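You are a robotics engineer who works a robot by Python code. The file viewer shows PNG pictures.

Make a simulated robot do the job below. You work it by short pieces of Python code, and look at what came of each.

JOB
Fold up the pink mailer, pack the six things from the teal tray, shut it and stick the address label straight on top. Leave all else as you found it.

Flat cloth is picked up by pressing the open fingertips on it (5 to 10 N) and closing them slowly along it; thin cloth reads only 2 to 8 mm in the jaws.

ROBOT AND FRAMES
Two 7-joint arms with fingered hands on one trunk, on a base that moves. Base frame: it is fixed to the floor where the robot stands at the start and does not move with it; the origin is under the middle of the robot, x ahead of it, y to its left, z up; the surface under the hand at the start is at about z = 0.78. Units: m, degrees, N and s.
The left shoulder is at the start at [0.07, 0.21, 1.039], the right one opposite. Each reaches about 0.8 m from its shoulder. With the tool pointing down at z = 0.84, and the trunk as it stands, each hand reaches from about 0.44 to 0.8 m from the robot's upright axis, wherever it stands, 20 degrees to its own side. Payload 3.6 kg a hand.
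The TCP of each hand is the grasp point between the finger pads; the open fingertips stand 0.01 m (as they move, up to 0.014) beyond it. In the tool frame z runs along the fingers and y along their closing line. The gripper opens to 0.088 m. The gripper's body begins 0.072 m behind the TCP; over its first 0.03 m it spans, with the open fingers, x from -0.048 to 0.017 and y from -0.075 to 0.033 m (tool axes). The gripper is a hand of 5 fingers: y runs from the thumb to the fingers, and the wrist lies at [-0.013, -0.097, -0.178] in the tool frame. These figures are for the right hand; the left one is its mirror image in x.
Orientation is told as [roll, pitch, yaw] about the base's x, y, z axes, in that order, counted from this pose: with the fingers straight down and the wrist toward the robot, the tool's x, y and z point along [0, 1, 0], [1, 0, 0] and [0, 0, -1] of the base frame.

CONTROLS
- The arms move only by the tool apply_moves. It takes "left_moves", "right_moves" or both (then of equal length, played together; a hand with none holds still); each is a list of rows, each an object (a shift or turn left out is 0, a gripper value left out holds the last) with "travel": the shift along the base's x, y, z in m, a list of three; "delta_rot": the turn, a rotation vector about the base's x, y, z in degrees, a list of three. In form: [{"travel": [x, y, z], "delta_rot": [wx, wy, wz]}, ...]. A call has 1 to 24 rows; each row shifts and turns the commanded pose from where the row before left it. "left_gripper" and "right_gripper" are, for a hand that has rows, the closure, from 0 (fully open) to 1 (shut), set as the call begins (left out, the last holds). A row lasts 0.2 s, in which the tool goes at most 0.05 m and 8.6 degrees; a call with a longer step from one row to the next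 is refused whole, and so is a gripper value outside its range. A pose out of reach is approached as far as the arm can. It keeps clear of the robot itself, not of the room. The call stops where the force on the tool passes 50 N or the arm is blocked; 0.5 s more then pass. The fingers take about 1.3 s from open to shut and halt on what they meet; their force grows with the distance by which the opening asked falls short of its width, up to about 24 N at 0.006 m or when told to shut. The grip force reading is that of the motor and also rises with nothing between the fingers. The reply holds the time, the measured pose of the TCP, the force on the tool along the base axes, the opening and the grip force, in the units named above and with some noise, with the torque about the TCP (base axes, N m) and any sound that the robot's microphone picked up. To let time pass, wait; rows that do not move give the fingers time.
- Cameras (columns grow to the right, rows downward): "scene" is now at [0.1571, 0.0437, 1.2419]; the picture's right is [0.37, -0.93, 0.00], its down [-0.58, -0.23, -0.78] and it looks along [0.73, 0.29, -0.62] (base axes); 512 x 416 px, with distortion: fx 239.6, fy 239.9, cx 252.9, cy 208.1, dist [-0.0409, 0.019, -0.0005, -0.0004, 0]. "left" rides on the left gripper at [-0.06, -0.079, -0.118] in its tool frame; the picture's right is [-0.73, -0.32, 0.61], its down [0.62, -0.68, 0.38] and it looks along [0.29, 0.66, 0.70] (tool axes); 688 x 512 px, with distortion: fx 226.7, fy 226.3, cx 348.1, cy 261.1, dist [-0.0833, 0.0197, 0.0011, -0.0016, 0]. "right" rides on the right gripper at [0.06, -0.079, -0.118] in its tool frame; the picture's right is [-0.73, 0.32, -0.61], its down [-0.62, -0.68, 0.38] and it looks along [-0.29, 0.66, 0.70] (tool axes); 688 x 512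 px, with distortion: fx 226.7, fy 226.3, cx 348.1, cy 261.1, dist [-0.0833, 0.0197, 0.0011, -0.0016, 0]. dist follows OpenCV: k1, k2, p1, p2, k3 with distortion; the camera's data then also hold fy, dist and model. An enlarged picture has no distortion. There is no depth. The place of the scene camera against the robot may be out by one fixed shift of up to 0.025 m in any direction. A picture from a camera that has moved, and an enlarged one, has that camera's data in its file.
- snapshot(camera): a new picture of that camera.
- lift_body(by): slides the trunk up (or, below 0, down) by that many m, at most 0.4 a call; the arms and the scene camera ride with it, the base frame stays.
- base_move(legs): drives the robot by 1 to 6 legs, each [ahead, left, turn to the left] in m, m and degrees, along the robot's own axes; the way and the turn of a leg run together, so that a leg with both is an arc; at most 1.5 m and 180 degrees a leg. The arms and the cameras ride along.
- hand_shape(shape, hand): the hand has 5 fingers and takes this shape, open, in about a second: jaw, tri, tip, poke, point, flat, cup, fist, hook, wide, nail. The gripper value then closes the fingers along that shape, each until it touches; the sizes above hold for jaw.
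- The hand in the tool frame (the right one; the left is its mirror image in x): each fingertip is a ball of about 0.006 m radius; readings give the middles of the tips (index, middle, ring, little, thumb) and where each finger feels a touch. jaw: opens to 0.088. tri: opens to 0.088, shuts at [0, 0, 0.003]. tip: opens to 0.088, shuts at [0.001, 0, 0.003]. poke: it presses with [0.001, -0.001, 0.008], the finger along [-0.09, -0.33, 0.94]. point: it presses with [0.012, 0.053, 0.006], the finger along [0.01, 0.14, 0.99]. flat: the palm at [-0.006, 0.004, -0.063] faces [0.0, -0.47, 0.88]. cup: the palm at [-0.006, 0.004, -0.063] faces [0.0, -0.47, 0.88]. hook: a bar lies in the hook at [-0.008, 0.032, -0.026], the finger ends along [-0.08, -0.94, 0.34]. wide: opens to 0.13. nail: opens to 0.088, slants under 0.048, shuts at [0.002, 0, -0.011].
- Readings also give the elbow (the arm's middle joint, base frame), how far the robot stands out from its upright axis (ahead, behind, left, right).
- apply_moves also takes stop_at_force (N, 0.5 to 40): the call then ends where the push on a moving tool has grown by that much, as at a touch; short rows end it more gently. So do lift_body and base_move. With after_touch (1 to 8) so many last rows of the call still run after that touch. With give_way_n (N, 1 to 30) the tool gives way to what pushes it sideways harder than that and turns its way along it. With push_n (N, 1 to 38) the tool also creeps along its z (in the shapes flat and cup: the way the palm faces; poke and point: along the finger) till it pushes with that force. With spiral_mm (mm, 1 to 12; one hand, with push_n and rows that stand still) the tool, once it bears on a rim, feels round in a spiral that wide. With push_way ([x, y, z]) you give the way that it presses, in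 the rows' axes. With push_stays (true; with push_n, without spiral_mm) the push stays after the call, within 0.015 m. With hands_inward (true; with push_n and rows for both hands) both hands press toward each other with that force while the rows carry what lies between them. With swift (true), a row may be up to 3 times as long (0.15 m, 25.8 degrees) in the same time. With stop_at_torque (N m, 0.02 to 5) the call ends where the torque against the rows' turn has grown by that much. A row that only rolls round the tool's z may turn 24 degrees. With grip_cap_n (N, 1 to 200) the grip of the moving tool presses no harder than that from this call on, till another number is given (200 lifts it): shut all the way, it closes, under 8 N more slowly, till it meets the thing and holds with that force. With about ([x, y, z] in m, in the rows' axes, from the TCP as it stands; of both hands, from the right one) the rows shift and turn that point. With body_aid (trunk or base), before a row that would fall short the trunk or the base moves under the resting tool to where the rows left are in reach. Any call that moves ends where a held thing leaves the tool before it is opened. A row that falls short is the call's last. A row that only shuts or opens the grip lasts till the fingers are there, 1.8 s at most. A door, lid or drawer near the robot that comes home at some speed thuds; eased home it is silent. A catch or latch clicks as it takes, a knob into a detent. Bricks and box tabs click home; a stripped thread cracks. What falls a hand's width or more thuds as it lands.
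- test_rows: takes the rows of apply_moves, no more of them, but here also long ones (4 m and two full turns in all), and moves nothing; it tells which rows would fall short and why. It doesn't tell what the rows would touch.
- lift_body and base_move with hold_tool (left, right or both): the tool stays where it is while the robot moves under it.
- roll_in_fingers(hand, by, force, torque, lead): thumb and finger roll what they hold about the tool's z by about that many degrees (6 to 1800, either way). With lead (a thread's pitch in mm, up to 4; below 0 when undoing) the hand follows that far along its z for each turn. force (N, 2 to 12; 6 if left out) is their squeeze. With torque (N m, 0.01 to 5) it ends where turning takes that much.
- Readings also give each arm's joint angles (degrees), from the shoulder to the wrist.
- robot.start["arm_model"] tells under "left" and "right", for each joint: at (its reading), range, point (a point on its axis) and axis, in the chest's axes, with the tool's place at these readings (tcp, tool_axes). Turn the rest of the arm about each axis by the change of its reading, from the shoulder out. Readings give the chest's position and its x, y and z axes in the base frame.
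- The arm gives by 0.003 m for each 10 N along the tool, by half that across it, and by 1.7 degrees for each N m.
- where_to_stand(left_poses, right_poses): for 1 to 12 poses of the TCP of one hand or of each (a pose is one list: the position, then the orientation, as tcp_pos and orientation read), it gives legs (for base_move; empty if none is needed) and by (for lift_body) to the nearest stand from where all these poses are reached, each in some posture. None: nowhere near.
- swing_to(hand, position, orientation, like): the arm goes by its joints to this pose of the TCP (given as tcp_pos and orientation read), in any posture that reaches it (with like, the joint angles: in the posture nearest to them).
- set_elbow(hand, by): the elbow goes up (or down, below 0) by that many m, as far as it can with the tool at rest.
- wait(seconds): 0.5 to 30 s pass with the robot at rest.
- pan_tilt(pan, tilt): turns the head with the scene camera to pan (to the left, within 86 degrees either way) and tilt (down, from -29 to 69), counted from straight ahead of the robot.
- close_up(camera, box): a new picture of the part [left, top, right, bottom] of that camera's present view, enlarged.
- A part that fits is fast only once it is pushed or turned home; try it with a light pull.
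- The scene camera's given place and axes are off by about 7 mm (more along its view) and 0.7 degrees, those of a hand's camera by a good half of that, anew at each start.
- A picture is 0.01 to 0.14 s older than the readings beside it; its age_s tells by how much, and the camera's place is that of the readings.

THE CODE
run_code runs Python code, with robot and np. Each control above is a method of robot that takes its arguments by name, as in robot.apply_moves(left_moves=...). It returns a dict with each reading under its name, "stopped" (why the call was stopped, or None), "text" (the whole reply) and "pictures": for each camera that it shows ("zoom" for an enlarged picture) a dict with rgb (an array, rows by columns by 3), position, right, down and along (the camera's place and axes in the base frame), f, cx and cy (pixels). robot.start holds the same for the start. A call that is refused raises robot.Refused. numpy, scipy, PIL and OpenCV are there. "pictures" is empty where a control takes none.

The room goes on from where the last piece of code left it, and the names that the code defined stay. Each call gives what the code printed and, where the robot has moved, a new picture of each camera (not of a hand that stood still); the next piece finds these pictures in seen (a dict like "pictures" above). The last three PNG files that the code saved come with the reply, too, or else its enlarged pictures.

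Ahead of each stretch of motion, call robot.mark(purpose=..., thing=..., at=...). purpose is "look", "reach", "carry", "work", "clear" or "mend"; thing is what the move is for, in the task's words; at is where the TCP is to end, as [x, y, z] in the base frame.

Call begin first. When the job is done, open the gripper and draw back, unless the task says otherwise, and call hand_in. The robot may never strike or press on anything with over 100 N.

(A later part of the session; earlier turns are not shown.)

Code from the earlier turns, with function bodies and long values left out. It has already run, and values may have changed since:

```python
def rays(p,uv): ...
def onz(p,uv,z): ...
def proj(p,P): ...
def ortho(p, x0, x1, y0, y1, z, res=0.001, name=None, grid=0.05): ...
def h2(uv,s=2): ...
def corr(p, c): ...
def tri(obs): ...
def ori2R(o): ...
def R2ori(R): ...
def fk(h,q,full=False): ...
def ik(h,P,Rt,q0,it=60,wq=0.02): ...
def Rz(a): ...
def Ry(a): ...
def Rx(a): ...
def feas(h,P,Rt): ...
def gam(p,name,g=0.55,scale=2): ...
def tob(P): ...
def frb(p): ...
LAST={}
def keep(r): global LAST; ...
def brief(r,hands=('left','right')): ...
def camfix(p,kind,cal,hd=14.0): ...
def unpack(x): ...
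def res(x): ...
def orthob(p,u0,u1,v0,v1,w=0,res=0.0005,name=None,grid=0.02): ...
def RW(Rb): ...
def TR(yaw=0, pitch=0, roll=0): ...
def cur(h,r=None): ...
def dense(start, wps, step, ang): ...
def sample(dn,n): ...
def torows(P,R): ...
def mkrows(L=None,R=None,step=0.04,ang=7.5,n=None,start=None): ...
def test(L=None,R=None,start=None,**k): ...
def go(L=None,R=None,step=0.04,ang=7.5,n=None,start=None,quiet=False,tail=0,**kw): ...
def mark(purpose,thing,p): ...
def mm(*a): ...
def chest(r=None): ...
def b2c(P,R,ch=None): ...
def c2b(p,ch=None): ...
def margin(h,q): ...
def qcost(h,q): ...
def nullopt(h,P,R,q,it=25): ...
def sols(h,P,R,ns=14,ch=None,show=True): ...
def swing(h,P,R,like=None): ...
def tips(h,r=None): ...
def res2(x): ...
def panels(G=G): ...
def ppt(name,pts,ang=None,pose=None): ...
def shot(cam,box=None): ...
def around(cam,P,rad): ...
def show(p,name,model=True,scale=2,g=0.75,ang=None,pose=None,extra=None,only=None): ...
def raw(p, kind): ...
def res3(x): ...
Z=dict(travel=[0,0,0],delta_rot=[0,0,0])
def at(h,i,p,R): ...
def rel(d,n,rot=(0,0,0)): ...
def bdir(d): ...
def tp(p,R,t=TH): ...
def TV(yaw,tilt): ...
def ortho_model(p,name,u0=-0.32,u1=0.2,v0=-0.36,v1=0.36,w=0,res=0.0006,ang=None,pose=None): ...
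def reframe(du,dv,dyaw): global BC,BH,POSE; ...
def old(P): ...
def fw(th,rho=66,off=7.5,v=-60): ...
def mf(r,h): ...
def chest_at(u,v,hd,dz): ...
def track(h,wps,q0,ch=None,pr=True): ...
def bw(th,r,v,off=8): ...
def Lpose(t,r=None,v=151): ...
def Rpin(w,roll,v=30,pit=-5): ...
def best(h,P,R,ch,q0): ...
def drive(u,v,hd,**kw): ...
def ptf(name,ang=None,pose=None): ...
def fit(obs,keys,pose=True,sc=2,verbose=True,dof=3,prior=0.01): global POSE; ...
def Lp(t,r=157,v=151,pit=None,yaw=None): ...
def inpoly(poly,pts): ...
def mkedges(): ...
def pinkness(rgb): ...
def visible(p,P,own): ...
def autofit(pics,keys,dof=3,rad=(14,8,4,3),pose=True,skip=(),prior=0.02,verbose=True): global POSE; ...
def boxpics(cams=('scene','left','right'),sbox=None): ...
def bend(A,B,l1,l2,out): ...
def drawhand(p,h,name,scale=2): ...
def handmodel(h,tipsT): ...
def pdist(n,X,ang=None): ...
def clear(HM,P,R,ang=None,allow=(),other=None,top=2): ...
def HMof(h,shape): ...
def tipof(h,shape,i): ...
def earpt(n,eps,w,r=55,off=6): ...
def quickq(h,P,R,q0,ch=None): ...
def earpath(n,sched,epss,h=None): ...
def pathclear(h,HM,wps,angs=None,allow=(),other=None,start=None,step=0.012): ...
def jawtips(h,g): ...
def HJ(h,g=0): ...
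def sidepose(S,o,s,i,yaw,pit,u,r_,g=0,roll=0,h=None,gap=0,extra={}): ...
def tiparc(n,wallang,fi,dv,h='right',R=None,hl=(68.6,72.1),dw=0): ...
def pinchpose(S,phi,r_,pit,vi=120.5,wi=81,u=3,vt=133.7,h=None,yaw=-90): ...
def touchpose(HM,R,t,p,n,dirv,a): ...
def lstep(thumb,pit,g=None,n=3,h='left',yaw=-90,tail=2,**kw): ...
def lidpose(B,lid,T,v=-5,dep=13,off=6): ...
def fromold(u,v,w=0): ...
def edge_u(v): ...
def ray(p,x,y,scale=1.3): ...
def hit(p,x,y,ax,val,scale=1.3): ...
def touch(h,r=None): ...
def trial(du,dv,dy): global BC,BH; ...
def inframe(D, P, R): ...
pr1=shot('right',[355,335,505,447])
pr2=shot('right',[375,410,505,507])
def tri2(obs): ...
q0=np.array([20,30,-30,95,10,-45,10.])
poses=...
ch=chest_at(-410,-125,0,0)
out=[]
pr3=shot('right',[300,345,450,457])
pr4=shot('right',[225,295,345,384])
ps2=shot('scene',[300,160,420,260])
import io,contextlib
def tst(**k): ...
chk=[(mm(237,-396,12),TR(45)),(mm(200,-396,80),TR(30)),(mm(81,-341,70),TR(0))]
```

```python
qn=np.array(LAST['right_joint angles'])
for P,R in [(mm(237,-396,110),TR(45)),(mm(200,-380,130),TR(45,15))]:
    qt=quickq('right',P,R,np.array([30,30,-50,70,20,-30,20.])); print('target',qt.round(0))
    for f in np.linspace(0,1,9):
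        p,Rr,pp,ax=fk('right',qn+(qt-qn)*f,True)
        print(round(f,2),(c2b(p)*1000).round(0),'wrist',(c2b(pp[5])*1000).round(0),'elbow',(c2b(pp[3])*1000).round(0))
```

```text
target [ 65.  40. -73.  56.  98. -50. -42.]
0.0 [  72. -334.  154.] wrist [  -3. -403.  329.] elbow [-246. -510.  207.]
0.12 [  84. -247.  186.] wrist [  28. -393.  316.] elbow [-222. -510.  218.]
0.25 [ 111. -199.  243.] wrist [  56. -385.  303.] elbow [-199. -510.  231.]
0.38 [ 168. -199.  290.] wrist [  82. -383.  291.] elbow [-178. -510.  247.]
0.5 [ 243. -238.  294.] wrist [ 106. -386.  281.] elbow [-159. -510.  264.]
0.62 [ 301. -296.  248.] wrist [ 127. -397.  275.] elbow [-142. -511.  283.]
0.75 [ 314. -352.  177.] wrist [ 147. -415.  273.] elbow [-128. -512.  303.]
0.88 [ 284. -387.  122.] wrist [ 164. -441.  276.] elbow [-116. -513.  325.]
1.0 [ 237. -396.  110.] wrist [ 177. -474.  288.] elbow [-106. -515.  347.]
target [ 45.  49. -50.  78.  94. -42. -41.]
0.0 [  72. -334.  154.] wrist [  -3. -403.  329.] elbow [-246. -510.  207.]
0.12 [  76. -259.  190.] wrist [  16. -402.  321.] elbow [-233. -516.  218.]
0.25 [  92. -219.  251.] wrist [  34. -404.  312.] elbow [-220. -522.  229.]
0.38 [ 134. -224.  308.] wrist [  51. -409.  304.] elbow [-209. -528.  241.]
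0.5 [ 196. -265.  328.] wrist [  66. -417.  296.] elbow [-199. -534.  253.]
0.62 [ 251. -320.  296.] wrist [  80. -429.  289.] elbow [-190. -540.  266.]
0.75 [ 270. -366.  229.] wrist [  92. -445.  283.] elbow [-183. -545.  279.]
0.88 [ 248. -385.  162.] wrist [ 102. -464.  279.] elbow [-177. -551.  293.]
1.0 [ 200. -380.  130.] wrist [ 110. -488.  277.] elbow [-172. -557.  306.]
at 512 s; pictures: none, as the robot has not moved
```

```python
first=[(mm(225,-405,75),TR(45)),(mm(237,-396,12),TR(45)),(mm(200,-380,80),TR(50)),(mm(10,-250,125),TR(70)),(mm(-30,-45,115),TR(85)),(mm(-30,-45,10),TR(88)),(mm(-30,-45,115),TR(85))]
chk=[(mm(130,-431,12),TR(50)),(mm(110,-400,70),TR(30)),(mm(81,-341,70),TR(-5))]
print('first',tst(R=first))
for nm,W in {'direct':[(mm(10,-250,125),TR(70)),(mm(120,-420,70),TR(50))],
 'a':[(mm(-10,-200,115),TR(70,25)),(mm(50,-320,80),TR(45,38)),(mm(110,-410,60),TR(25,15))],
 'b':[(mm(-10,-200,115),TR(75,30)),(mm(50,-310,75),TR(40,45)),(mm(110,-410,60),TR(15,25))],
 'c':[(mm(-10,-190,110),TR(70,30)),(mm(10,-260,70),TR(45,40)),(mm(60,-340,60),TR(20,20))],
 'd':[(mm(-10,-190,110),TR(70,30)),(mm(10,-260,70),TR(45,45)),(mm(50,-320,60),TR(10,35)),(mm(90,-380,60),TR(10,10))],
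 'e':[(mm(-20,-120,115),TR(70,25)),(mm(-10,-200,110),TR(35,30)),(mm(60,-340,70),TR(15,10))]}.items():
    print(nm,tst(R=first+W+chk))
```

```text
first every row is in reach
direct right hand would fall short: row 12 (row 12: joint 5, 6, 7 at its end (1 is at the shoulder); short by 0.027 m and 14.0 degrees; another posture of the arm reaches the last pose; with body_aid the robot looks for a place from which the rows are in reach)
a right hand would fall short: row 13 (row 13: joint 5, 6, 7 at its end (1 is at the shoulder); short by 0.028 m and 14.0 degrees; another posture of the arm reaches the last pose; with body_aid the robot looks for a place from which the rows are in reach)
b right hand would fall short: row 13 (row 13: joint 5, 6, 7 at its end (1 is at the shoulder); short by 0.027 m and 14.0 degrees; another posture of the arm reaches the last pose; with body_aid the robot looks for a place from which the rows are in reach)
c right hand would fall short: row 13 (row 13: joint 5, 6, 7 at its end (1 is at the shoulder); short by 0.027 m and 14.0 degrees; another posture of the arm reaches the last pose; with body_aid the robot looks for a place from which the rows are in reach)
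d every row is in reach
e right hand would fall short: row 13 (row 13: joint 5, 6, 7 at its end (1 is at the shoulder); short by 0.027 m and 14.0 degrees; another posture of the arm reaches the last pose; with body_aid the robot looks for a place from which the rows are in reach)
at 512 s; pictures: scene
```

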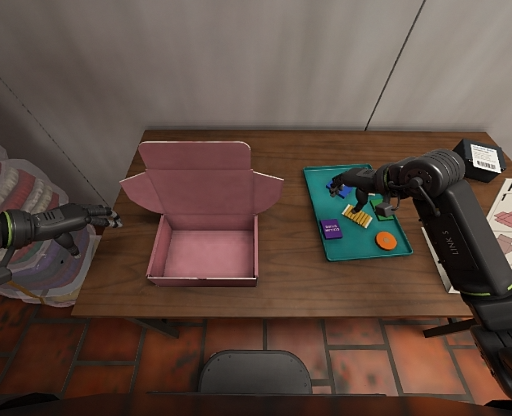

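```python
print('purple',[hit(pr4,*q,2,13,1.5).tolist() for q in [(551,138),(699,436),(333,703),(161,345)]], [hit(ps2,*q,2,13,2).tolist() for q in [(177,499),(314,488),(364,634),(222,645)]])
print('purple tri',tri2([(pr4,699,436,1.5),(pr1,384,299,1.5)]),tri2([(pr4,333,703,1.5),(pr1,276,461,1.5)]))
print('green tri',tri2([(pr3,541,409,1.5),(pr2,624,128,1.5)]),tri2([(pr3,639,597,1.5),(pr2,711,293,1.5)]))
print('red card tri',tri2([(pr3,552,232,1.5),(pr1,662,453,1.5)]),tri2([(pr3,623,443,1.5),(pr1,731,622,1.5)]),tri2([(pr3,732,111,1.5),(pr1,757,345,1.5)]))
print('yellow card tri',tri2([(pr3,99,560,1.5),(pr1,457,713,1.5)]),tri2([(pr3,308,581,1.5),(pr1,570,730,1.5)]))
print('blue scene',[hit(ps2,*q,2,13,2).tolist() for q in [(222,218),(374,310),(446,234)]],'right',[hit(pr1,*q,2,13,1.5).tolist() for q in [(559,68),(574,291),(668,345)]])
mark('reach','blue box of marking chalk',mm(237,-396,13))
r=go(R=[(mm(200,-385,95),TR(45)),(mm(235,-396,52),TR(45))],step=0.04,right_gripper=0.03,grip_cap_n=9)
pb=around('right',mm(237,-396,10),85); show(pb,'a.png',model=False,scale=1.5,g=0.7)
print(LAST['right_fingertips'])
```

```text
purple [[107.6, -315.7, 13.0], [112.7, -363.9, 13.0], [54.3, -370.4, 13.0], [49.0, -322.1, 13.0]] [[107.6, -314.6, 13.0], [112.4, -364.5, 13.0], [53.7, -369.8, 13.0], [49.3, -320.6, 13.0]]
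purple tri (array([ 114.3, -363.5,   11.1]), np.float64(0.8)) (array([  55.4, -369.9,   11.6]), np.float64(0.9))
green tri (array([ 184.8, -485.1,   10.9]), np.float64(0.9)) (array([ 188.7, -527.7,   11.9]), np.float64(0.8))
red card tri (array([ 213.5, -462.5,    5.1]), np.float64(0.7)) (array([ 205.5, -506.3,    8. ]), np.float64(1.0)) (array([ 292.2, -473.4,    6.5]), np.float64(1.0))
yellow card tri (array([  84.9, -446.5,    6.4]), np.float64(0.7)) (array([ 120. , -475.2,    7.2]), np.float64(0.8))
blue scene [[238.1, -353.3, 13.0], [192.7, -403.5, 13.0], [230.4, -440.0, 13.0]] right [[240.8, -353.8, 13.0], [195.0, -402.9, 13.0], [230.3, -438.3, 13.0]]
t 513.6 stopped: None base [-0.0186, 0.3684, 16.2]
  right uvw [ 234.2 -393.6   54. ] ori [0.1, -0.2, 61.6] F [-0.  -0.4 -1.1] open 0.0808 grip 0.0 q [45.3, 25.0, -25.4, 49.0, -116.4, 62.9, 128.1]
    right joints allow a turn about the tool's z of : [40.0, -20.0]
[[0.0055, 0.0482, 0.0038], [-0.0081, 0.0487, 0.0031], [-0.0235, 0.0496, -0.0003], [-0.0358, 0.0478, -0.0155], [-0.0003, -0.049, 0.0026]]
at 514 s; pictures: scene, right, a.png
```

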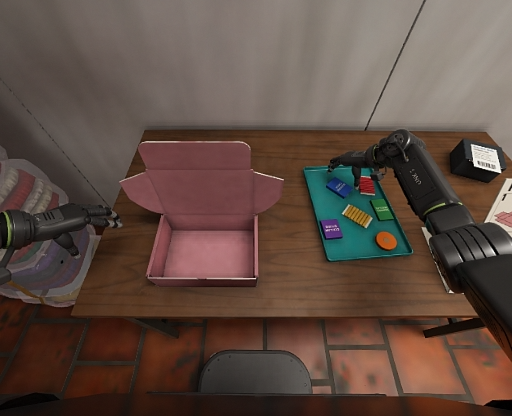

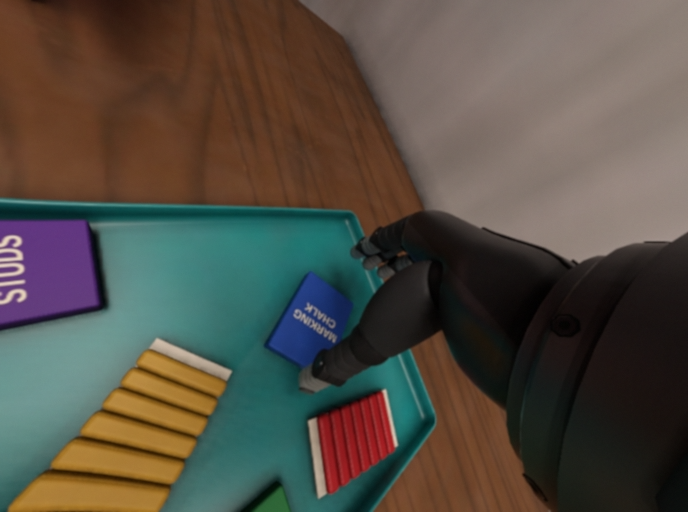

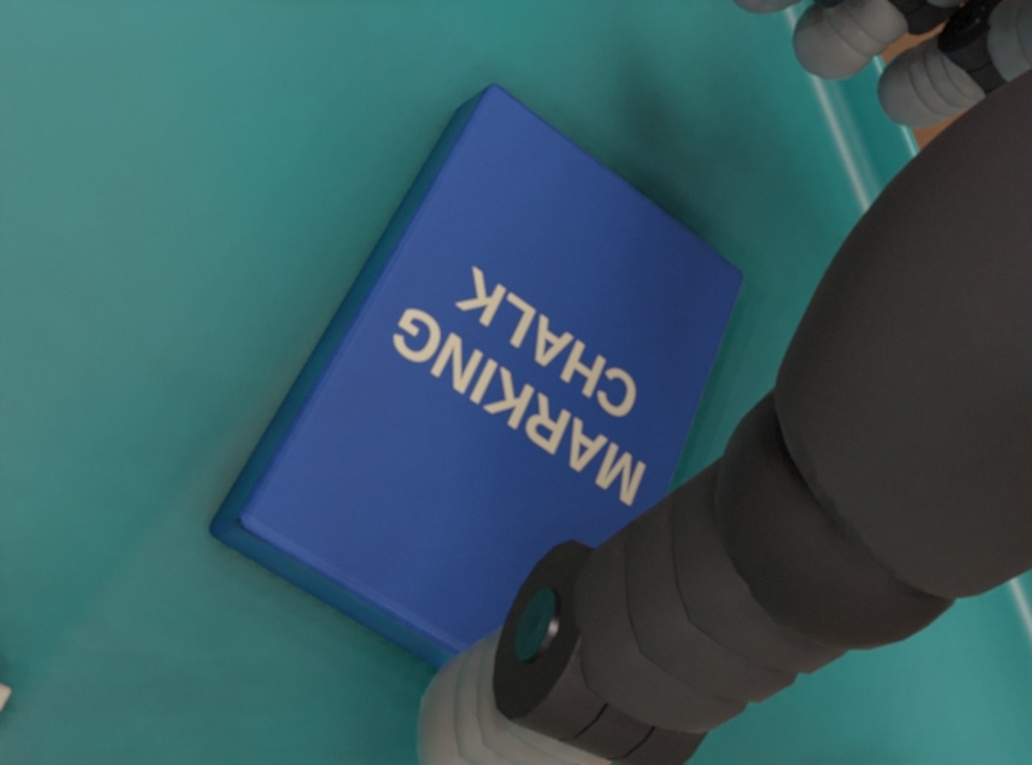

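```python
C=np.array([hit(pb,*q,2,12,1.5) for q in [(493,85),(743,274),(240,520)]]);print(C,(C[1]+C[2])/2,np.degrees(np.arctan2(*(C[0]-C[2])[[1,0]])),np.linalg.norm(C[0]-C[2]),np.linalg.norm(C[0]-C[1]))
print(tri2([(pb,493,85,1.5),(pr1,559,68,1.5),(ps2,222,218,2)]),tri2([(pb,240,520,1.5),(pr1,574,291,1.5),(ps2,374,310,2)]))
pr5=shot('right',[270,375,450,509]); show(pr5,'a.png',model=False,scale=1.5,g=0.7)
```

```text
[[ 242.5 -354.4   12. ]
 [ 279.6 -389.8   12. ]
 [ 194.3 -403.9   12. ]] [ 236.95 -396.85   12.  ] 45.7623348821859 69.09044796496835 51.27933306898603
(array([ 241.4, -354.3,   11.8]), np.float64(1.7)) (array([ 193.9, -403.4,   12.9]), np.float64(1.1))
at 514 s; pictures: a.png
```

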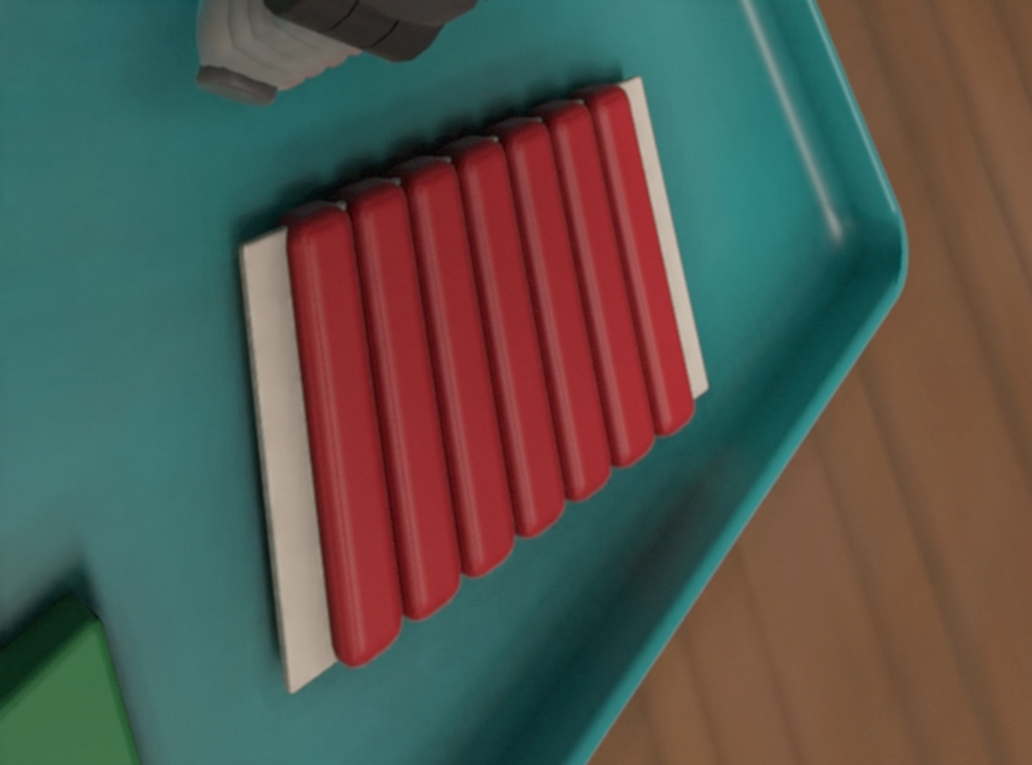

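```python
RC=np.array([hit(pr5,*q,2,7,1.5) for q in [(242,246),(291,693),(709,387),(640,77)]]);print('red',RC,RC.mean(0))
def gpose(u,v,yaw,w,xo=3): return mm(u,v,w)+Rz(yaw)@mm(0,xo,0),TR(yaw)
P,R=gpose(237,-396.7,45.8,19)
r=go(R=[(P,R)],step=0.02,quiet=True)
r=go(R=[(P-mm(0,0,10),R)],step=0.004,stop_at_force=2.5); print(touch('right'),(tips('right')*1000).round(1))
```

```text
red [[ 211.8 -461.5    7. ]
 [ 206.  -507.5    7. ]
 [ 286.  -518.3    7. ]
 [ 291.8 -472.6    7. ]] [ 248.9   -489.975    7.   ]
t 516.0 stopped: stopped in row 3 (right hand): the force on the tool changed by as much as was asked; the commanded pose now lies on the row's line, as far along as the tool got base [-0.0186, 0.3684, 16.2]
  right uvw [ 237.3 -394.2   11. ] ori [0.1, 0.0, 62.3] F [ 0.6  0.2 -0.4] open 0.081 grip 0.0 q [48.9, 20.3, -25.2, 32.7, -113.9, 57.4, 116.3]
    right joints allow a turn about the tool's z of : [30.0, 0.0]
    stopped in row 3 (right hand) : the force on the tool changed by as much as was asked; the commanded pose now lies on the row's line, as far along as the tool got
[] [[ 267.1 -355.9    7.2]
 [ 277.1 -365.     7.8]
 [ 288.8 -375.2   11.2]
 [ 296.3 -385.1   26.4]
 [ 203.2 -429.4    8.4]]
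at 516 s; pictures: scene, right
```

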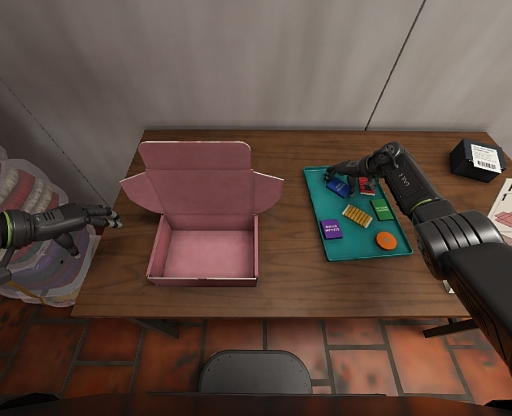

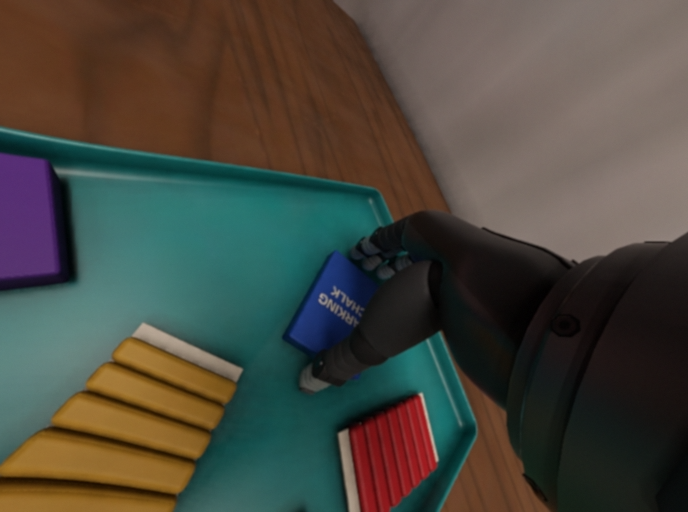

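```python
r=keep(robot.apply_moves(right_moves=rel((0,0,1.5),1)+[Z]*2,right_gripper=0.5,grip_cap_n=9)); brief(r,['right']); print(touch('right'))
mark('carry','blue box of marking chalk',mm(-28,-45,12))
P,R=cur('right')
r=go(R=[(P+mm(-3,0,18),R,0.4),(P+mm(-25,10,60),TR(48))],step=0.035)
print(touch('right'))
pb=around('right',cur('right')[0],85); show(pb,'a.png',model=False,scale=1.3,g=0.7)
```

```text
t 517.3 stopped: None base [-0.0186, 0.3684, 16.2]
  right uvw [ 235.9 -394.4   13.1] ori [0.1, 0.1, 62.3] F [-0.2  0.5 -0.6] open 0.0665 grip 9.1 q [48.3, 20.8, -25.4, 34.4, -114.1, 57.9, 117.5]
    left_mean force : [-0.05, 0.08, 0.01]
    right_mean force : [-0.06, -0.14, 0.02]
    right_touch : [[0.0051, 0.0352, 0.0028], [-0.0093, 0.0352, 0.0035], [-0.0224, 0.0356, -0.0002], None, [0.0003, -0.0354, 0.0035]]
    right joints allow a turn about the tool's z of : [30.0, 0.0]
[[256.9, -365.6, 10.2], [267.1, -375.7, 9.5], [276.8, -384.6, 13.2], None, [210.9, -419.4, 9.6]]
t 518.6 stopped: None base [-0.0186, 0.3684, 16.2]
  right uvw [ 209.3 -382.8   68.6] ori [0.0, -0.1, 64.7] F [ 0.2  0.2 -1.2] open 0.0665 grip 8.8 q [40.7, 29.0, -26.2, 61.7, -115.5, 66.2, 132.9]
    right_touch : [[0.005, 0.0355, 0.003], [-0.0088, 0.0345, 0.0028], [-0.0223, 0.0356, 0.0003], None, [0.0002, -0.035, 0.0024]]
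    right joints allow a turn about the tool's z of : [40.0, -30.0]
[[229.3, -353.1, 65.6], [238.9, -363.1, 65.8], [249.7, -371.3, 68.3], None, [185.7, -408.7, 66.1]]
at 519 s; pictures: scene, right, a.png
```

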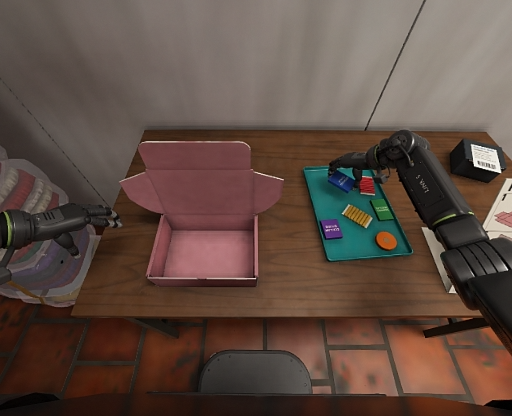

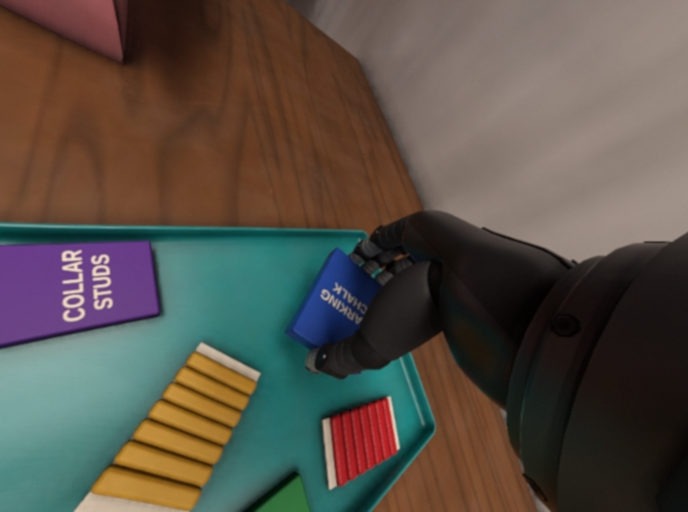

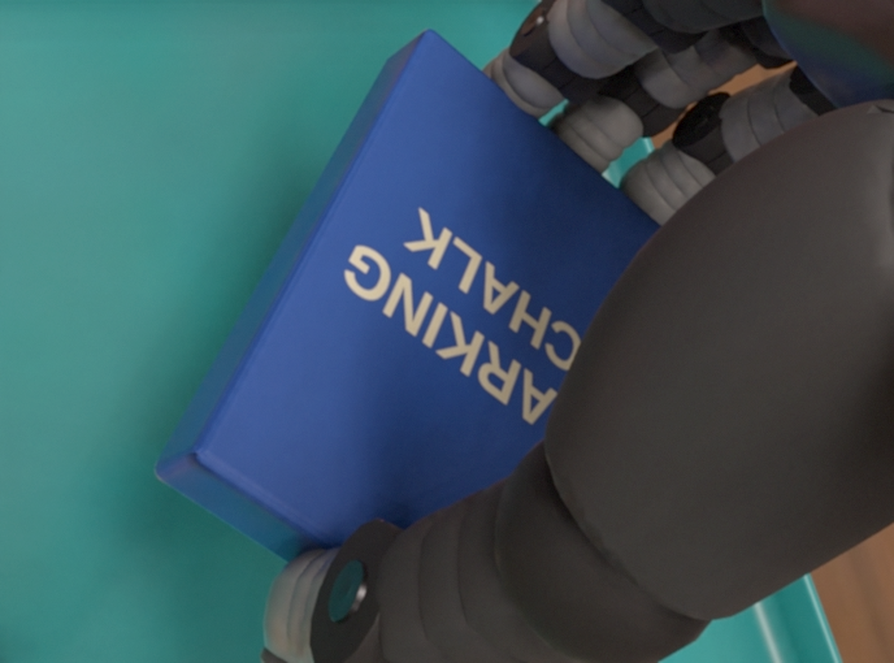

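```python
TIPS=[(n,'base') for n in ['t0','t1','t2','t3','t4']]
def carry_path(u,v,w,yaw):
    P,R=cur('right');y0=np.degrees(np.arctan2(R[1,1],R[0,1]))
    a=np.array([min(P[0]*1000-30,70),max(P[1]*1000+40,-320)])
    return [(mm(a[0],a[1],108),TR(0.55*y0+0.45*yaw)),(mm(-12,-205,116),TR(0.15*y0+0.85*yaw)),(mm(min(u,0),min(v-10,-60) if v<0 else -50,110),TR(yaw)),(mm(u,v,max(w+40,62)),TR(yaw)),(mm(u,v,w+7),TR(yaw),0.6)]
def place(u,v,w,yaw,g_open,name,run=True):
    W=carry_path(u,v,w,yaw);HM=handmodel('right',LAST['right_fingertips'])
    pc=pathclear('right',HM,W,allow=TIPS,other=(HJ('left',0),)+cur('left'));t=tst(R=W)
    print([(c[0],tuple(int(x) for x in c[1])) for c in pc],t)
    print('open',clear(HJ('right',g_open),mm(u,v,w),TR(yaw),allow=TIPS))
    if not run or pc[0][0][0]<4 or not t.startswith('every'): print('NOT RUN');return None
    mark('carry',name,mm(u,v,w))
    r=go(R=W,step=0.045,quiet=True)
    if r['stopped']: brief(r,['right']);return r
    r=go(R=[(mm(u,v,w-2.5),TR(yaw))],step=0.005,stop_at_force=2,quiet=True)
    print('set down',(cur('right')[0]*1000).round(1),bool(r['stopped']),r['right_opening'],r['right_joint angles'])
    return r
r=place(-30,-48,12.5,86,0.1,'blue box of marking chalk')
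```

```text
[((19, 't4', 'iR'), (-30, -54, 85)), ((20, 't4', 'iR'), (-30, -57, 96)), ((21, 't4', 'iR'), (-30, -51, 73))] every row is in reach
open [(17, 't4', 'iR'), (18, 'f1', 'base')]
set down [-30.8 -49.7  11.4] False 0.0644 [29.5, 15.9, -63.5, 95.6, -130.5, 61.4, 152.3]
at 523 s; pictures: scene, right
```

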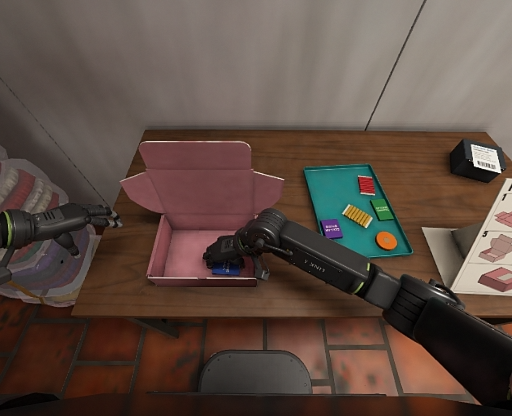

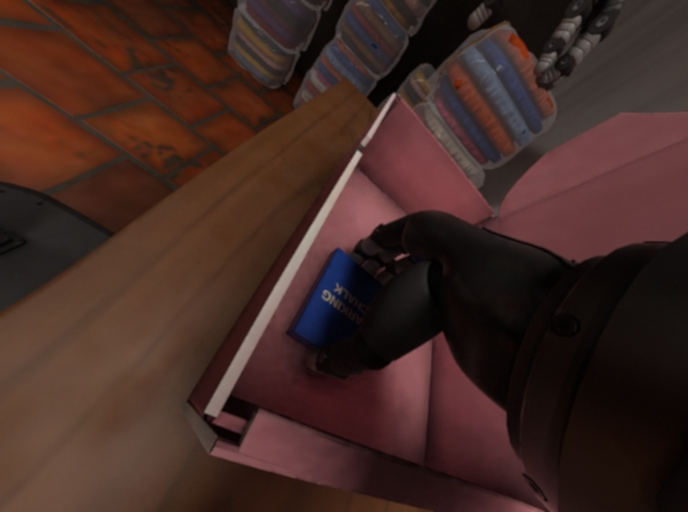

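```python
print(LAST['right_wrist_force'])
P,R=cur('right')
up=[(mm(-30,-48,60),TR(86)),(mm(-30,-55,112),TR(84,5))]
Pp,Rp_=gpose(81,-342.5,6,50)
chk=[(Pp,Rp_),gpose(81,-342.5,6,12),(mm(81,-341,70),TR(-15))]
cands={'d':[(mm(-10,-190,115),TR(70,30)),(mm(10,-260,75),TR(45,45)),(mm(50,-320,65),TR(10,35))],
'd2':[(mm(-20,-180,115),TR(68,32)),(mm(0,-260,80),TR(40,48)),(mm(45,-320,70),TR(5,38))],
'd3':[(mm(-20,-180,115),TR(65,25)),(mm(0,-260,80),TR(35,38)),(mm(45,-320,65),TR(5,25))],
'd4':[(mm(-20,-180,115),TR(65,35)),(mm(0,-260,80),TR(35,55)),(mm(45,-320,70),TR(0,45))]}
for nm,W in cands.items(): print(nm,tst(R=up+W+chk),pathclear('right',HJ('right',0.1),up+W+chk[:1],allow=TIPS)[0])
```

```text
[-0.4, 0.1, 0.1]
d every row is in reach ((15, 't4', 'iR'), (np.float64(-30.0), np.float64(-51.0), np.float64(82.0)))
d2 every row is in reach ((15, 't4', 'iR'), (np.float64(-30.0), np.float64(-51.0), np.float64(82.0)))
d3 right hand would fall short: row 6, 7, 8 (row 6: the arm would meet the robot's body; short by 0.043 m and 25.0 degrees; another posture of the arm reaches the last pose; with body_aid the robot looks for a place from which the rows are in reach) ((15, 't4', 'iR'), (np.float64(-30.0), np.float64(-51.0), np.float64(83.0)))
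d4 every row is in reach ((15, 't4', 'iR'), (np.float64(-30.0), np.float64(-51.0), np.float64(82.0)))
at 523 s; pictures: scene
```

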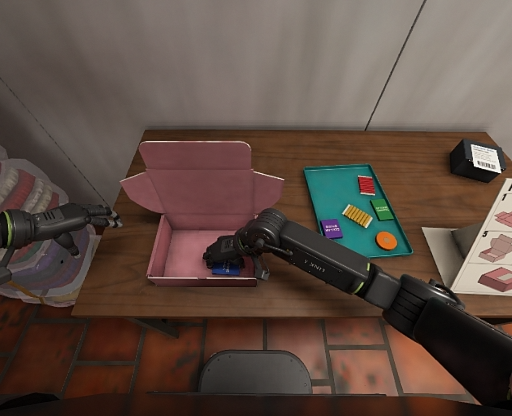

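```python
mark('clear','blue box of marking chalk',up[-1][0])
r=keep(robot.apply_moves(right_moves=[Z]*2,right_gripper=0.1))
r=go(R=up,step=0.04,quiet=True)
mark('reach','purple box of collar studs',mm(81,-341,13))
r=go(R=cands['d2']+[(Pp,Rp_)],step=0.04,ang=7,right_gripper=0.14)
pb=around('right',mm(81,-342,10),85); show(pb,'a.png',model=False,scale=1.5,g=0.7)
```

```text
t 530.3 stopped: None base [-0.0186, 0.3684, 16.2]
  right uvw [  78.4 -340.9   50.3] ori [0.0, 0.1, 22.6] F [-0.3 -1.1  0.6] open 0.0729 grip 0.1 q [23.1, 49.2, -47.8, 110.9, 23.4, -61.4, 46.8]
    right joints allow a turn about the tool's z of : [20.0, -180.0]
at 530 s; pictures: scene, right, a.png
```

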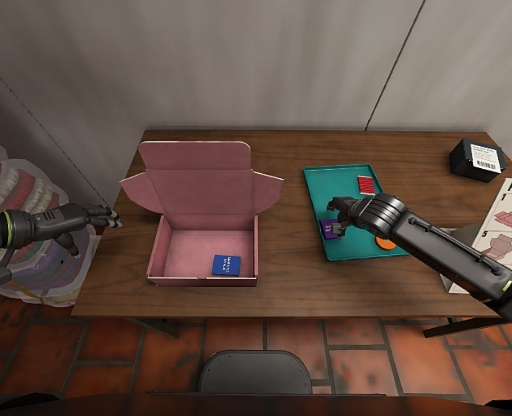

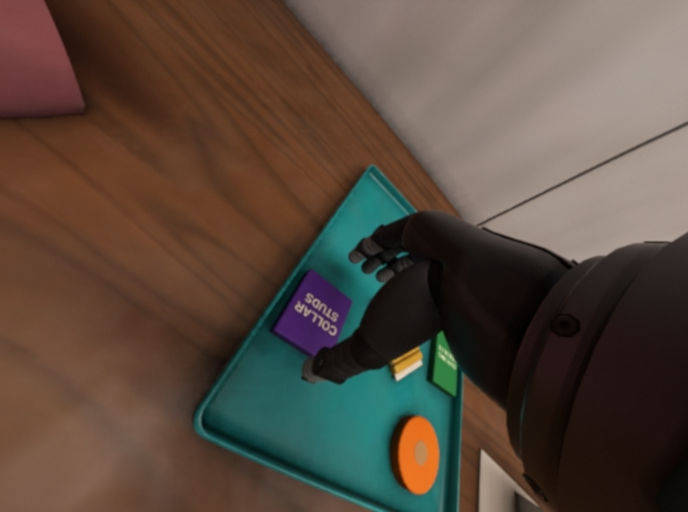

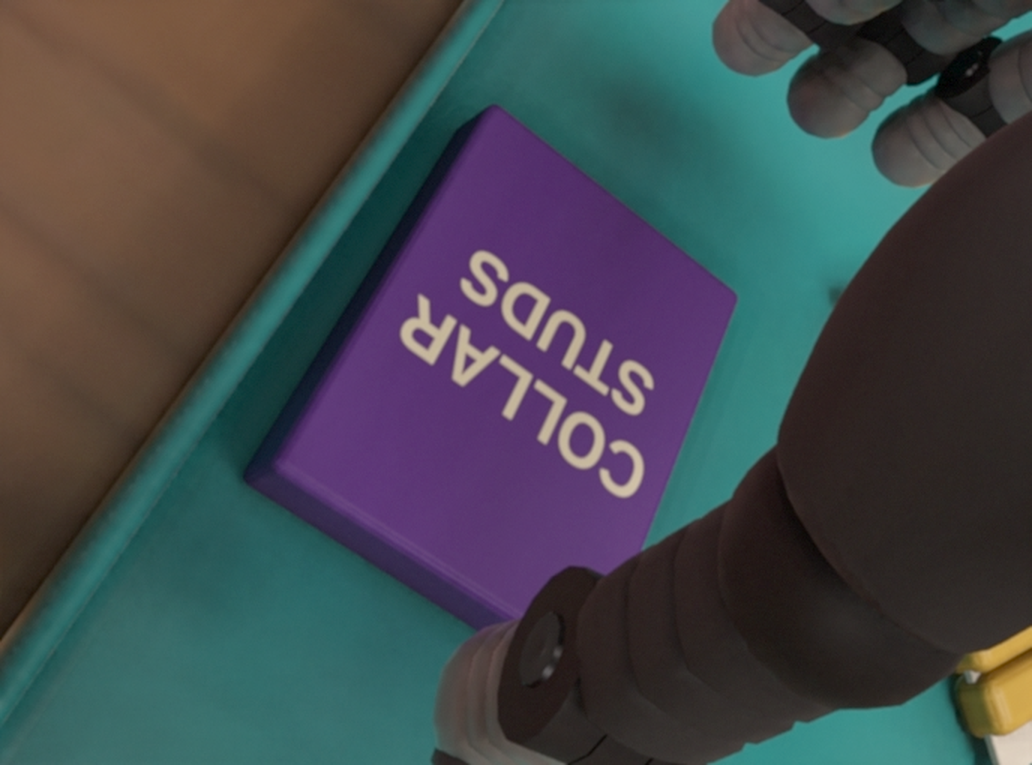

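```python
def rect(p,pts,w=12,sc=1.5):
    C=np.array([hit(p,*q,2,w,sc) for q in pts]);c=(C[1]+C[2])/2;y=np.degrees(np.arctan2(*(C[0]-C[2])[[1,0]]));y2=np.degrees(np.arctan2(*(C[0]-C[1])[[1,0]]))-90
    print('centre',c,'yaw',round(y,1),round(y2,1),'size',np.linalg.norm(C[0]-C[2]).round(1),np.linalg.norm(C[0]-C[1]).round(1));return c[0],c[1],(y+y2)/2
def pick(u,v,yaw,gclose,name,xo=3,lift=True,dz=1.3,cap=9):
    prot=np.array(LAST['right_fingertips'])[[0,1,4],2].max()*1000+6
    P,R=gpose(u,v,yaw,0.8+prot+dz,xo)
    mark('reach',name,P)
    r=go(R=[(P+mm(0,0,13),R)],step=0.022,quiet=True)
    r=go(R=[(P,R)],step=0.005,stop_at_force=3,quiet=True)
    print('down',(cur('right')[0]*1000).round(1),'want',(P*1000).round(1),r['stopped'],touch('right'))
    if r['stopped'] and cur('right')[0][2]>P[2]+0.002: return False
    r=keep(robot.apply_moves(right_moves=[Z]*3,right_gripper=gclose,grip_cap_n=cap))
    print('grip',r['right_opening'],r['right_finger_force'],(cur('right')[0]*1000).round(1),touch('right'))
    if not lift: return True
    P,R=cur('right')
    r=go(R=[(P+mm(0,0,16),R,0.45),(P+mm(-8,4,45),R)],step=0.035,quiet=True)
    print('lifted',r['stopped'],r['right_opening'],r['right_finger_force'],sum(t is not None for t in touch('right')))
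    return r['stopped'] is None and r['right_finger_force']>5
u,v,y=rect(pb,[(496,104),(737,296),(275,467)])
if abs(u-81)<5 and abs(v+342)<5 and pick(u,v,y,0.6,'purple box of collar studs'):
    r=place(26,-56,12,80,0.22,'purple box of collar studs')
```

```text
centre [  81.75 -342.3    12.  ] yaw 5.9 5.8 size 59.3 48.5
down [  80.2 -339.7   10.2] want [  81.4 -339.3   11.1] None [None, [127.2, -341.5, 1.5], None, None, None]
grip 0.0533 9.2 [  80.  -340.    10.4] [[108.8, -332.3, 6.0], [110.4, -345.1, 5.9], [111.6, -359.6, 10.6], None, [48.6, -342.4, 6.8]]
lifted None 0.0545 8.6 4
[((9, 't3', 'B'), (26, -56, 19)), ((10, 't3', 'B'), (26, -56, 26)), ((10, 't3', 'B'), (26, -56, 33))] every row is in reach
open [(7, 't3', 'B'), (10, 'palm', 'lid')]
set down [ 25.4 -54.    9.5] False 0.0562 [41.8, 16.8, -72.4, 86.0, 57.6, -52.0, -22.4]
at 539 s; pictures: scene, right
```

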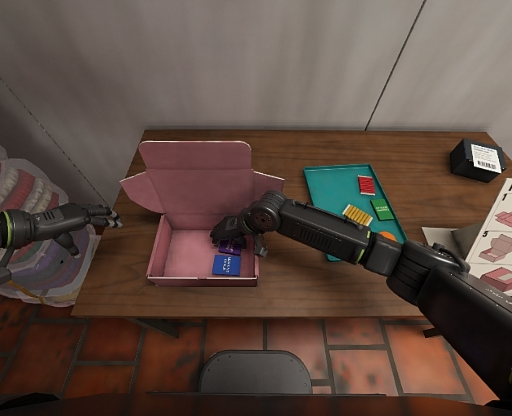

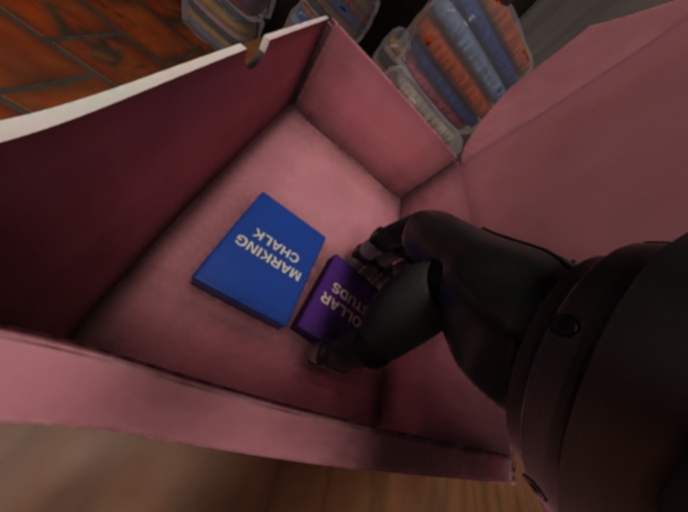

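```python
def leave_to(gopen,name,u,v,yaw,gnext,nxt,w=48):
    P,R=cur('right');y0=np.degrees(np.arctan2(R[1,1],R[0,1]))
    up=[(P+mm(0,0,50),R),(mm(min(P[0]*1000,2),min(P[1]*1000-15,-40) if P[1]<0 else P[1]*1000-25,112),R)]
    Pp,Rp_=gpose(u,v,yaw,w)
    W=[(mm(-8,-190,116),TR(0.85*y0+0.15*yaw)),(mm(0.35*u+20,-330,105),TR(0.5*y0+0.5*yaw)),(Pp+mm(-15,12,25),TR(0.1*y0+0.9*yaw)),(Pp,Rp_)]
    pc=pathclear('right',HJ('right',gopen),up,allow=TIPS)[:1]+pathclear('right',HJ('right',gnext),W,start=up[-1])[:1]
    t=tst(R=up+W+[gpose(u,v,yaw,11)]);print([(c[0],tuple(int(x) for x in c[1])) for c in pc],t)
    if min(c[0][0] for c in pc)<3 or not t.startswith('every'): print('NOT RUN');return None
    mark('clear',name,up[-1][0])
    r=keep(robot.apply_moves(right_moves=[Z]*2,right_gripper=gopen))
    r=go(R=up,step=0.04,quiet=True)
    mark('reach',nxt,mm(u,v,11))
    r=go(R=W,step=0.045,right_gripper=gnext)
    return around('right',mm(u,v,8),95)
pb=leave_to(0.2,'purple box of collar studs',249,-490,-7.7,0.0,'red ribbon card')
if pb: show(pb,'a.png',model=False,scale=1.5,g=0.7); print(LAST['right_fingertips'])
```

```text
[((7, 't3', 'B'), (25, -54, 9)), ((21, 'f1', 'fR'), (35, -243, 112))] every row is in reach
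t 545.3 stopped: None base [-0.0186, 0.3684, 16.2]
  right uvw [ 251.4 -490.1   50.5] ori [0.2, -0.3, 8.8] F [-0.5 -0.2 -0.6] open 0.0835 grip 0.2 q [47.4, 36.8, -47.0, 55.5, 42.6, -46.4, 21.6]
    right joints allow a turn about the tool's z of : [70.0, -40.0]
[[0.0052, 0.0484, 0.0014], [-0.0104, 0.05, 0.0028], [-0.0236, 0.0493, 0.0], [-0.0358, 0.0459, -0.0151], [0.0001, -0.0492, 0.0008]]
at 545 s; pictures: scene, right, a.png
```

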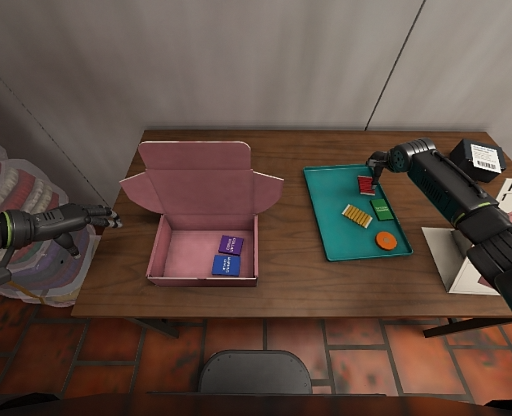

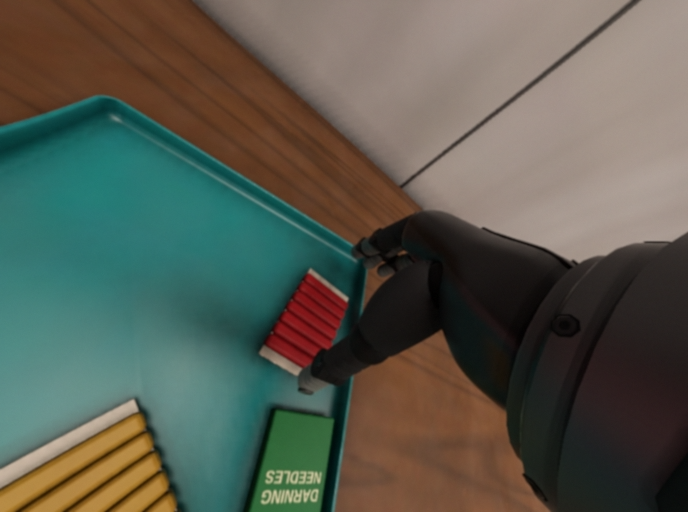

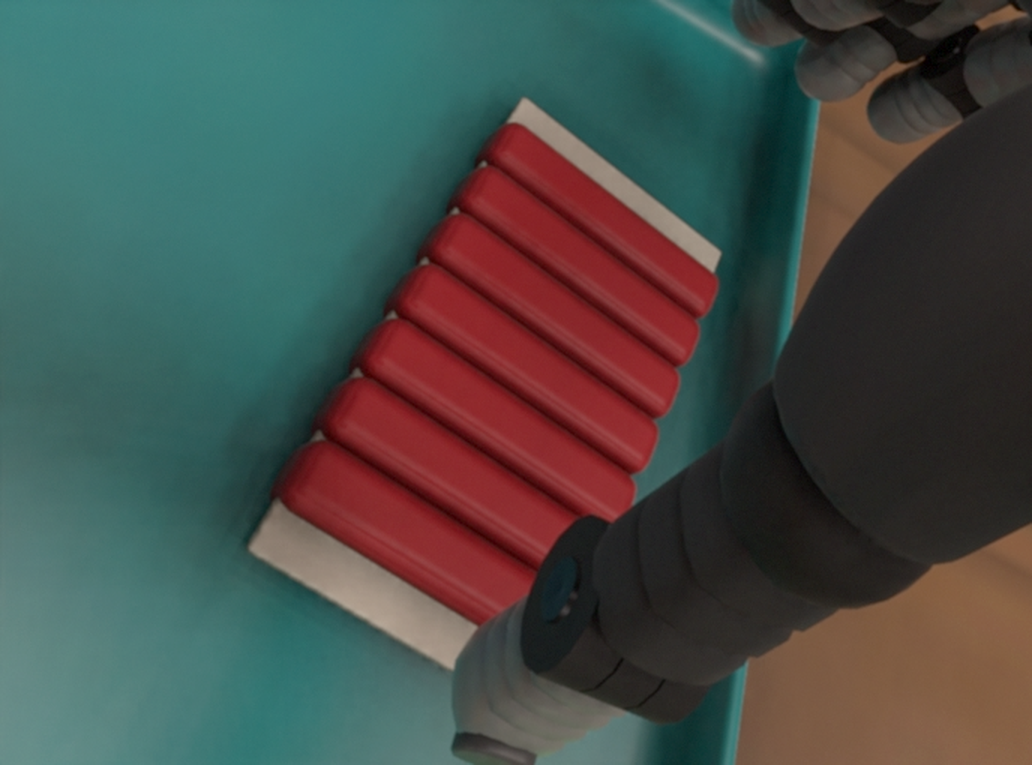

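```python
print([tri2([(pb,*a,1.5),(pr5,*b,1.5)]) for a,b in [((525,97),(640,77)),((722,254),(709,387)),((248,547),(242,246))]])
u,v,y=rect(pb,[(525,97),(722,254),(248,547)],w=6.5)
ok=pick(u,v,y,0.45,'red ribbon card',xo=8,dz=0.8)
pb2=around('right',cur('right')[0],95); show(pb2,'a.png',model=False,scale=1.3,g=0.7)
```

```text
[(array([ 292.8, -473.3,    5.9]), np.float64(0.3)), (array([ 284.2, -517.3,    9. ]), np.float64(0.3)), (array([ 213.4, -463. ,    3.4]), np.float64(0.2))]
centre [ 249.35 -490.8     6.5 ] yaw -7.9 -8.0 size 80.3 46.2
down [ 250.  -483.7   11.3] want [ 250.5 -482.9   10.4] None []
grip 0.0705 9.0 [ 250.2 -483.8   11.4] [[289.8, -484.5, 10.6], [289.5, -498.7, 5.9], [285.6, -512.2, 11.2], None, [213.4, -478.8, 9.9]]
lifted None 0.0705 8.9 4
at 550 s; pictures: scene, right, a.png
```

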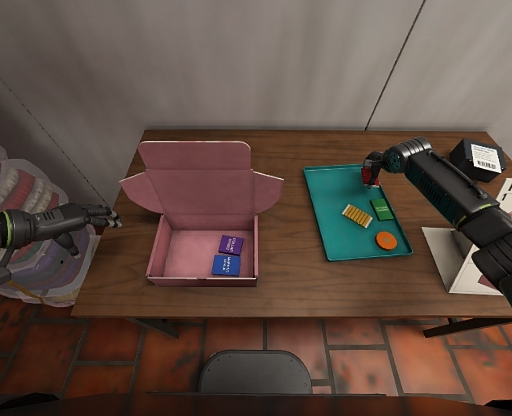

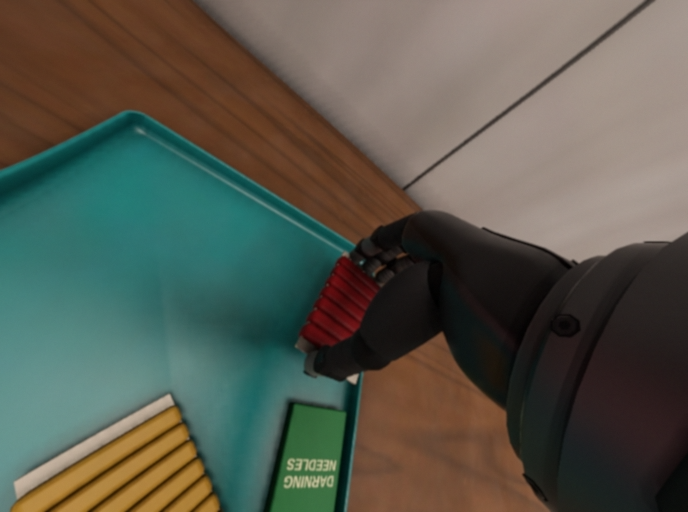

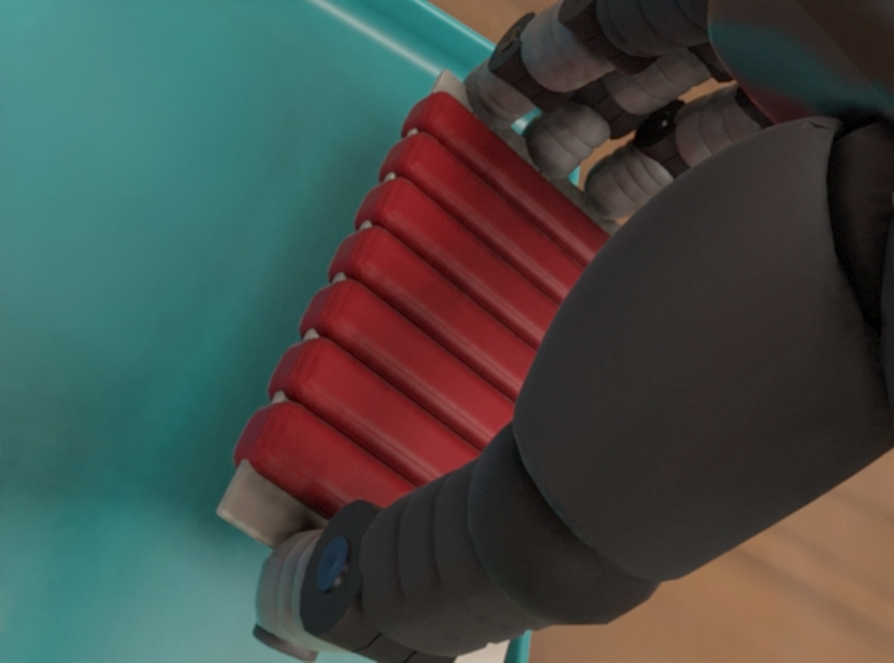

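```python
r=place(24,44,12.5,80,0.03,'red ribbon card')
if r is not None and not r['stopped'] or (r is not None and cur('right')[0][2]<0.016):
    pb=leave_to(0.03,'red ribbon card',151,-509,6.3,0.0,'green box of darning needles')
    if pb: show(pb,'a.png',model=False,scale=1.5,g=0.7)
```

```text
[((10, 't3', 'B'), (24, 44, 20)), ((10, 't3', 'B'), (24, 44, 27)), ((11, 't3', 'B'), (24, 44, 34))] every row is in reach
open [(8, 't3', 'B'), (12, 'palm', 'lid')]
set down [26.1 46.4 10.6] True 0.0701 [43.8, -0.4, -74.7, 70.3, 53.0, -50.1, -19.0]
[((6, 't3', 'B'), (26, 46, 11)), ((26, 't3', 'fR'), (11, -223, 113))] every row is in reach
t 563.0 stopped: None base [-0.0186, 0.3684, 16.2]
  right uvw [ 153.6 -509.8   54.8] ori [0.2, 0.3, 23.2] F [-0.6 -0.1  0.3] open 0.0868 grip 0.1 q [33.4, 56.9, -46.4, 81.5, 56.2, -42.6, 12.7]
    right joints allow a turn about the tool's z of : [60.0, -70.0]
at 563 s; pictures: scene, right, a.png
```

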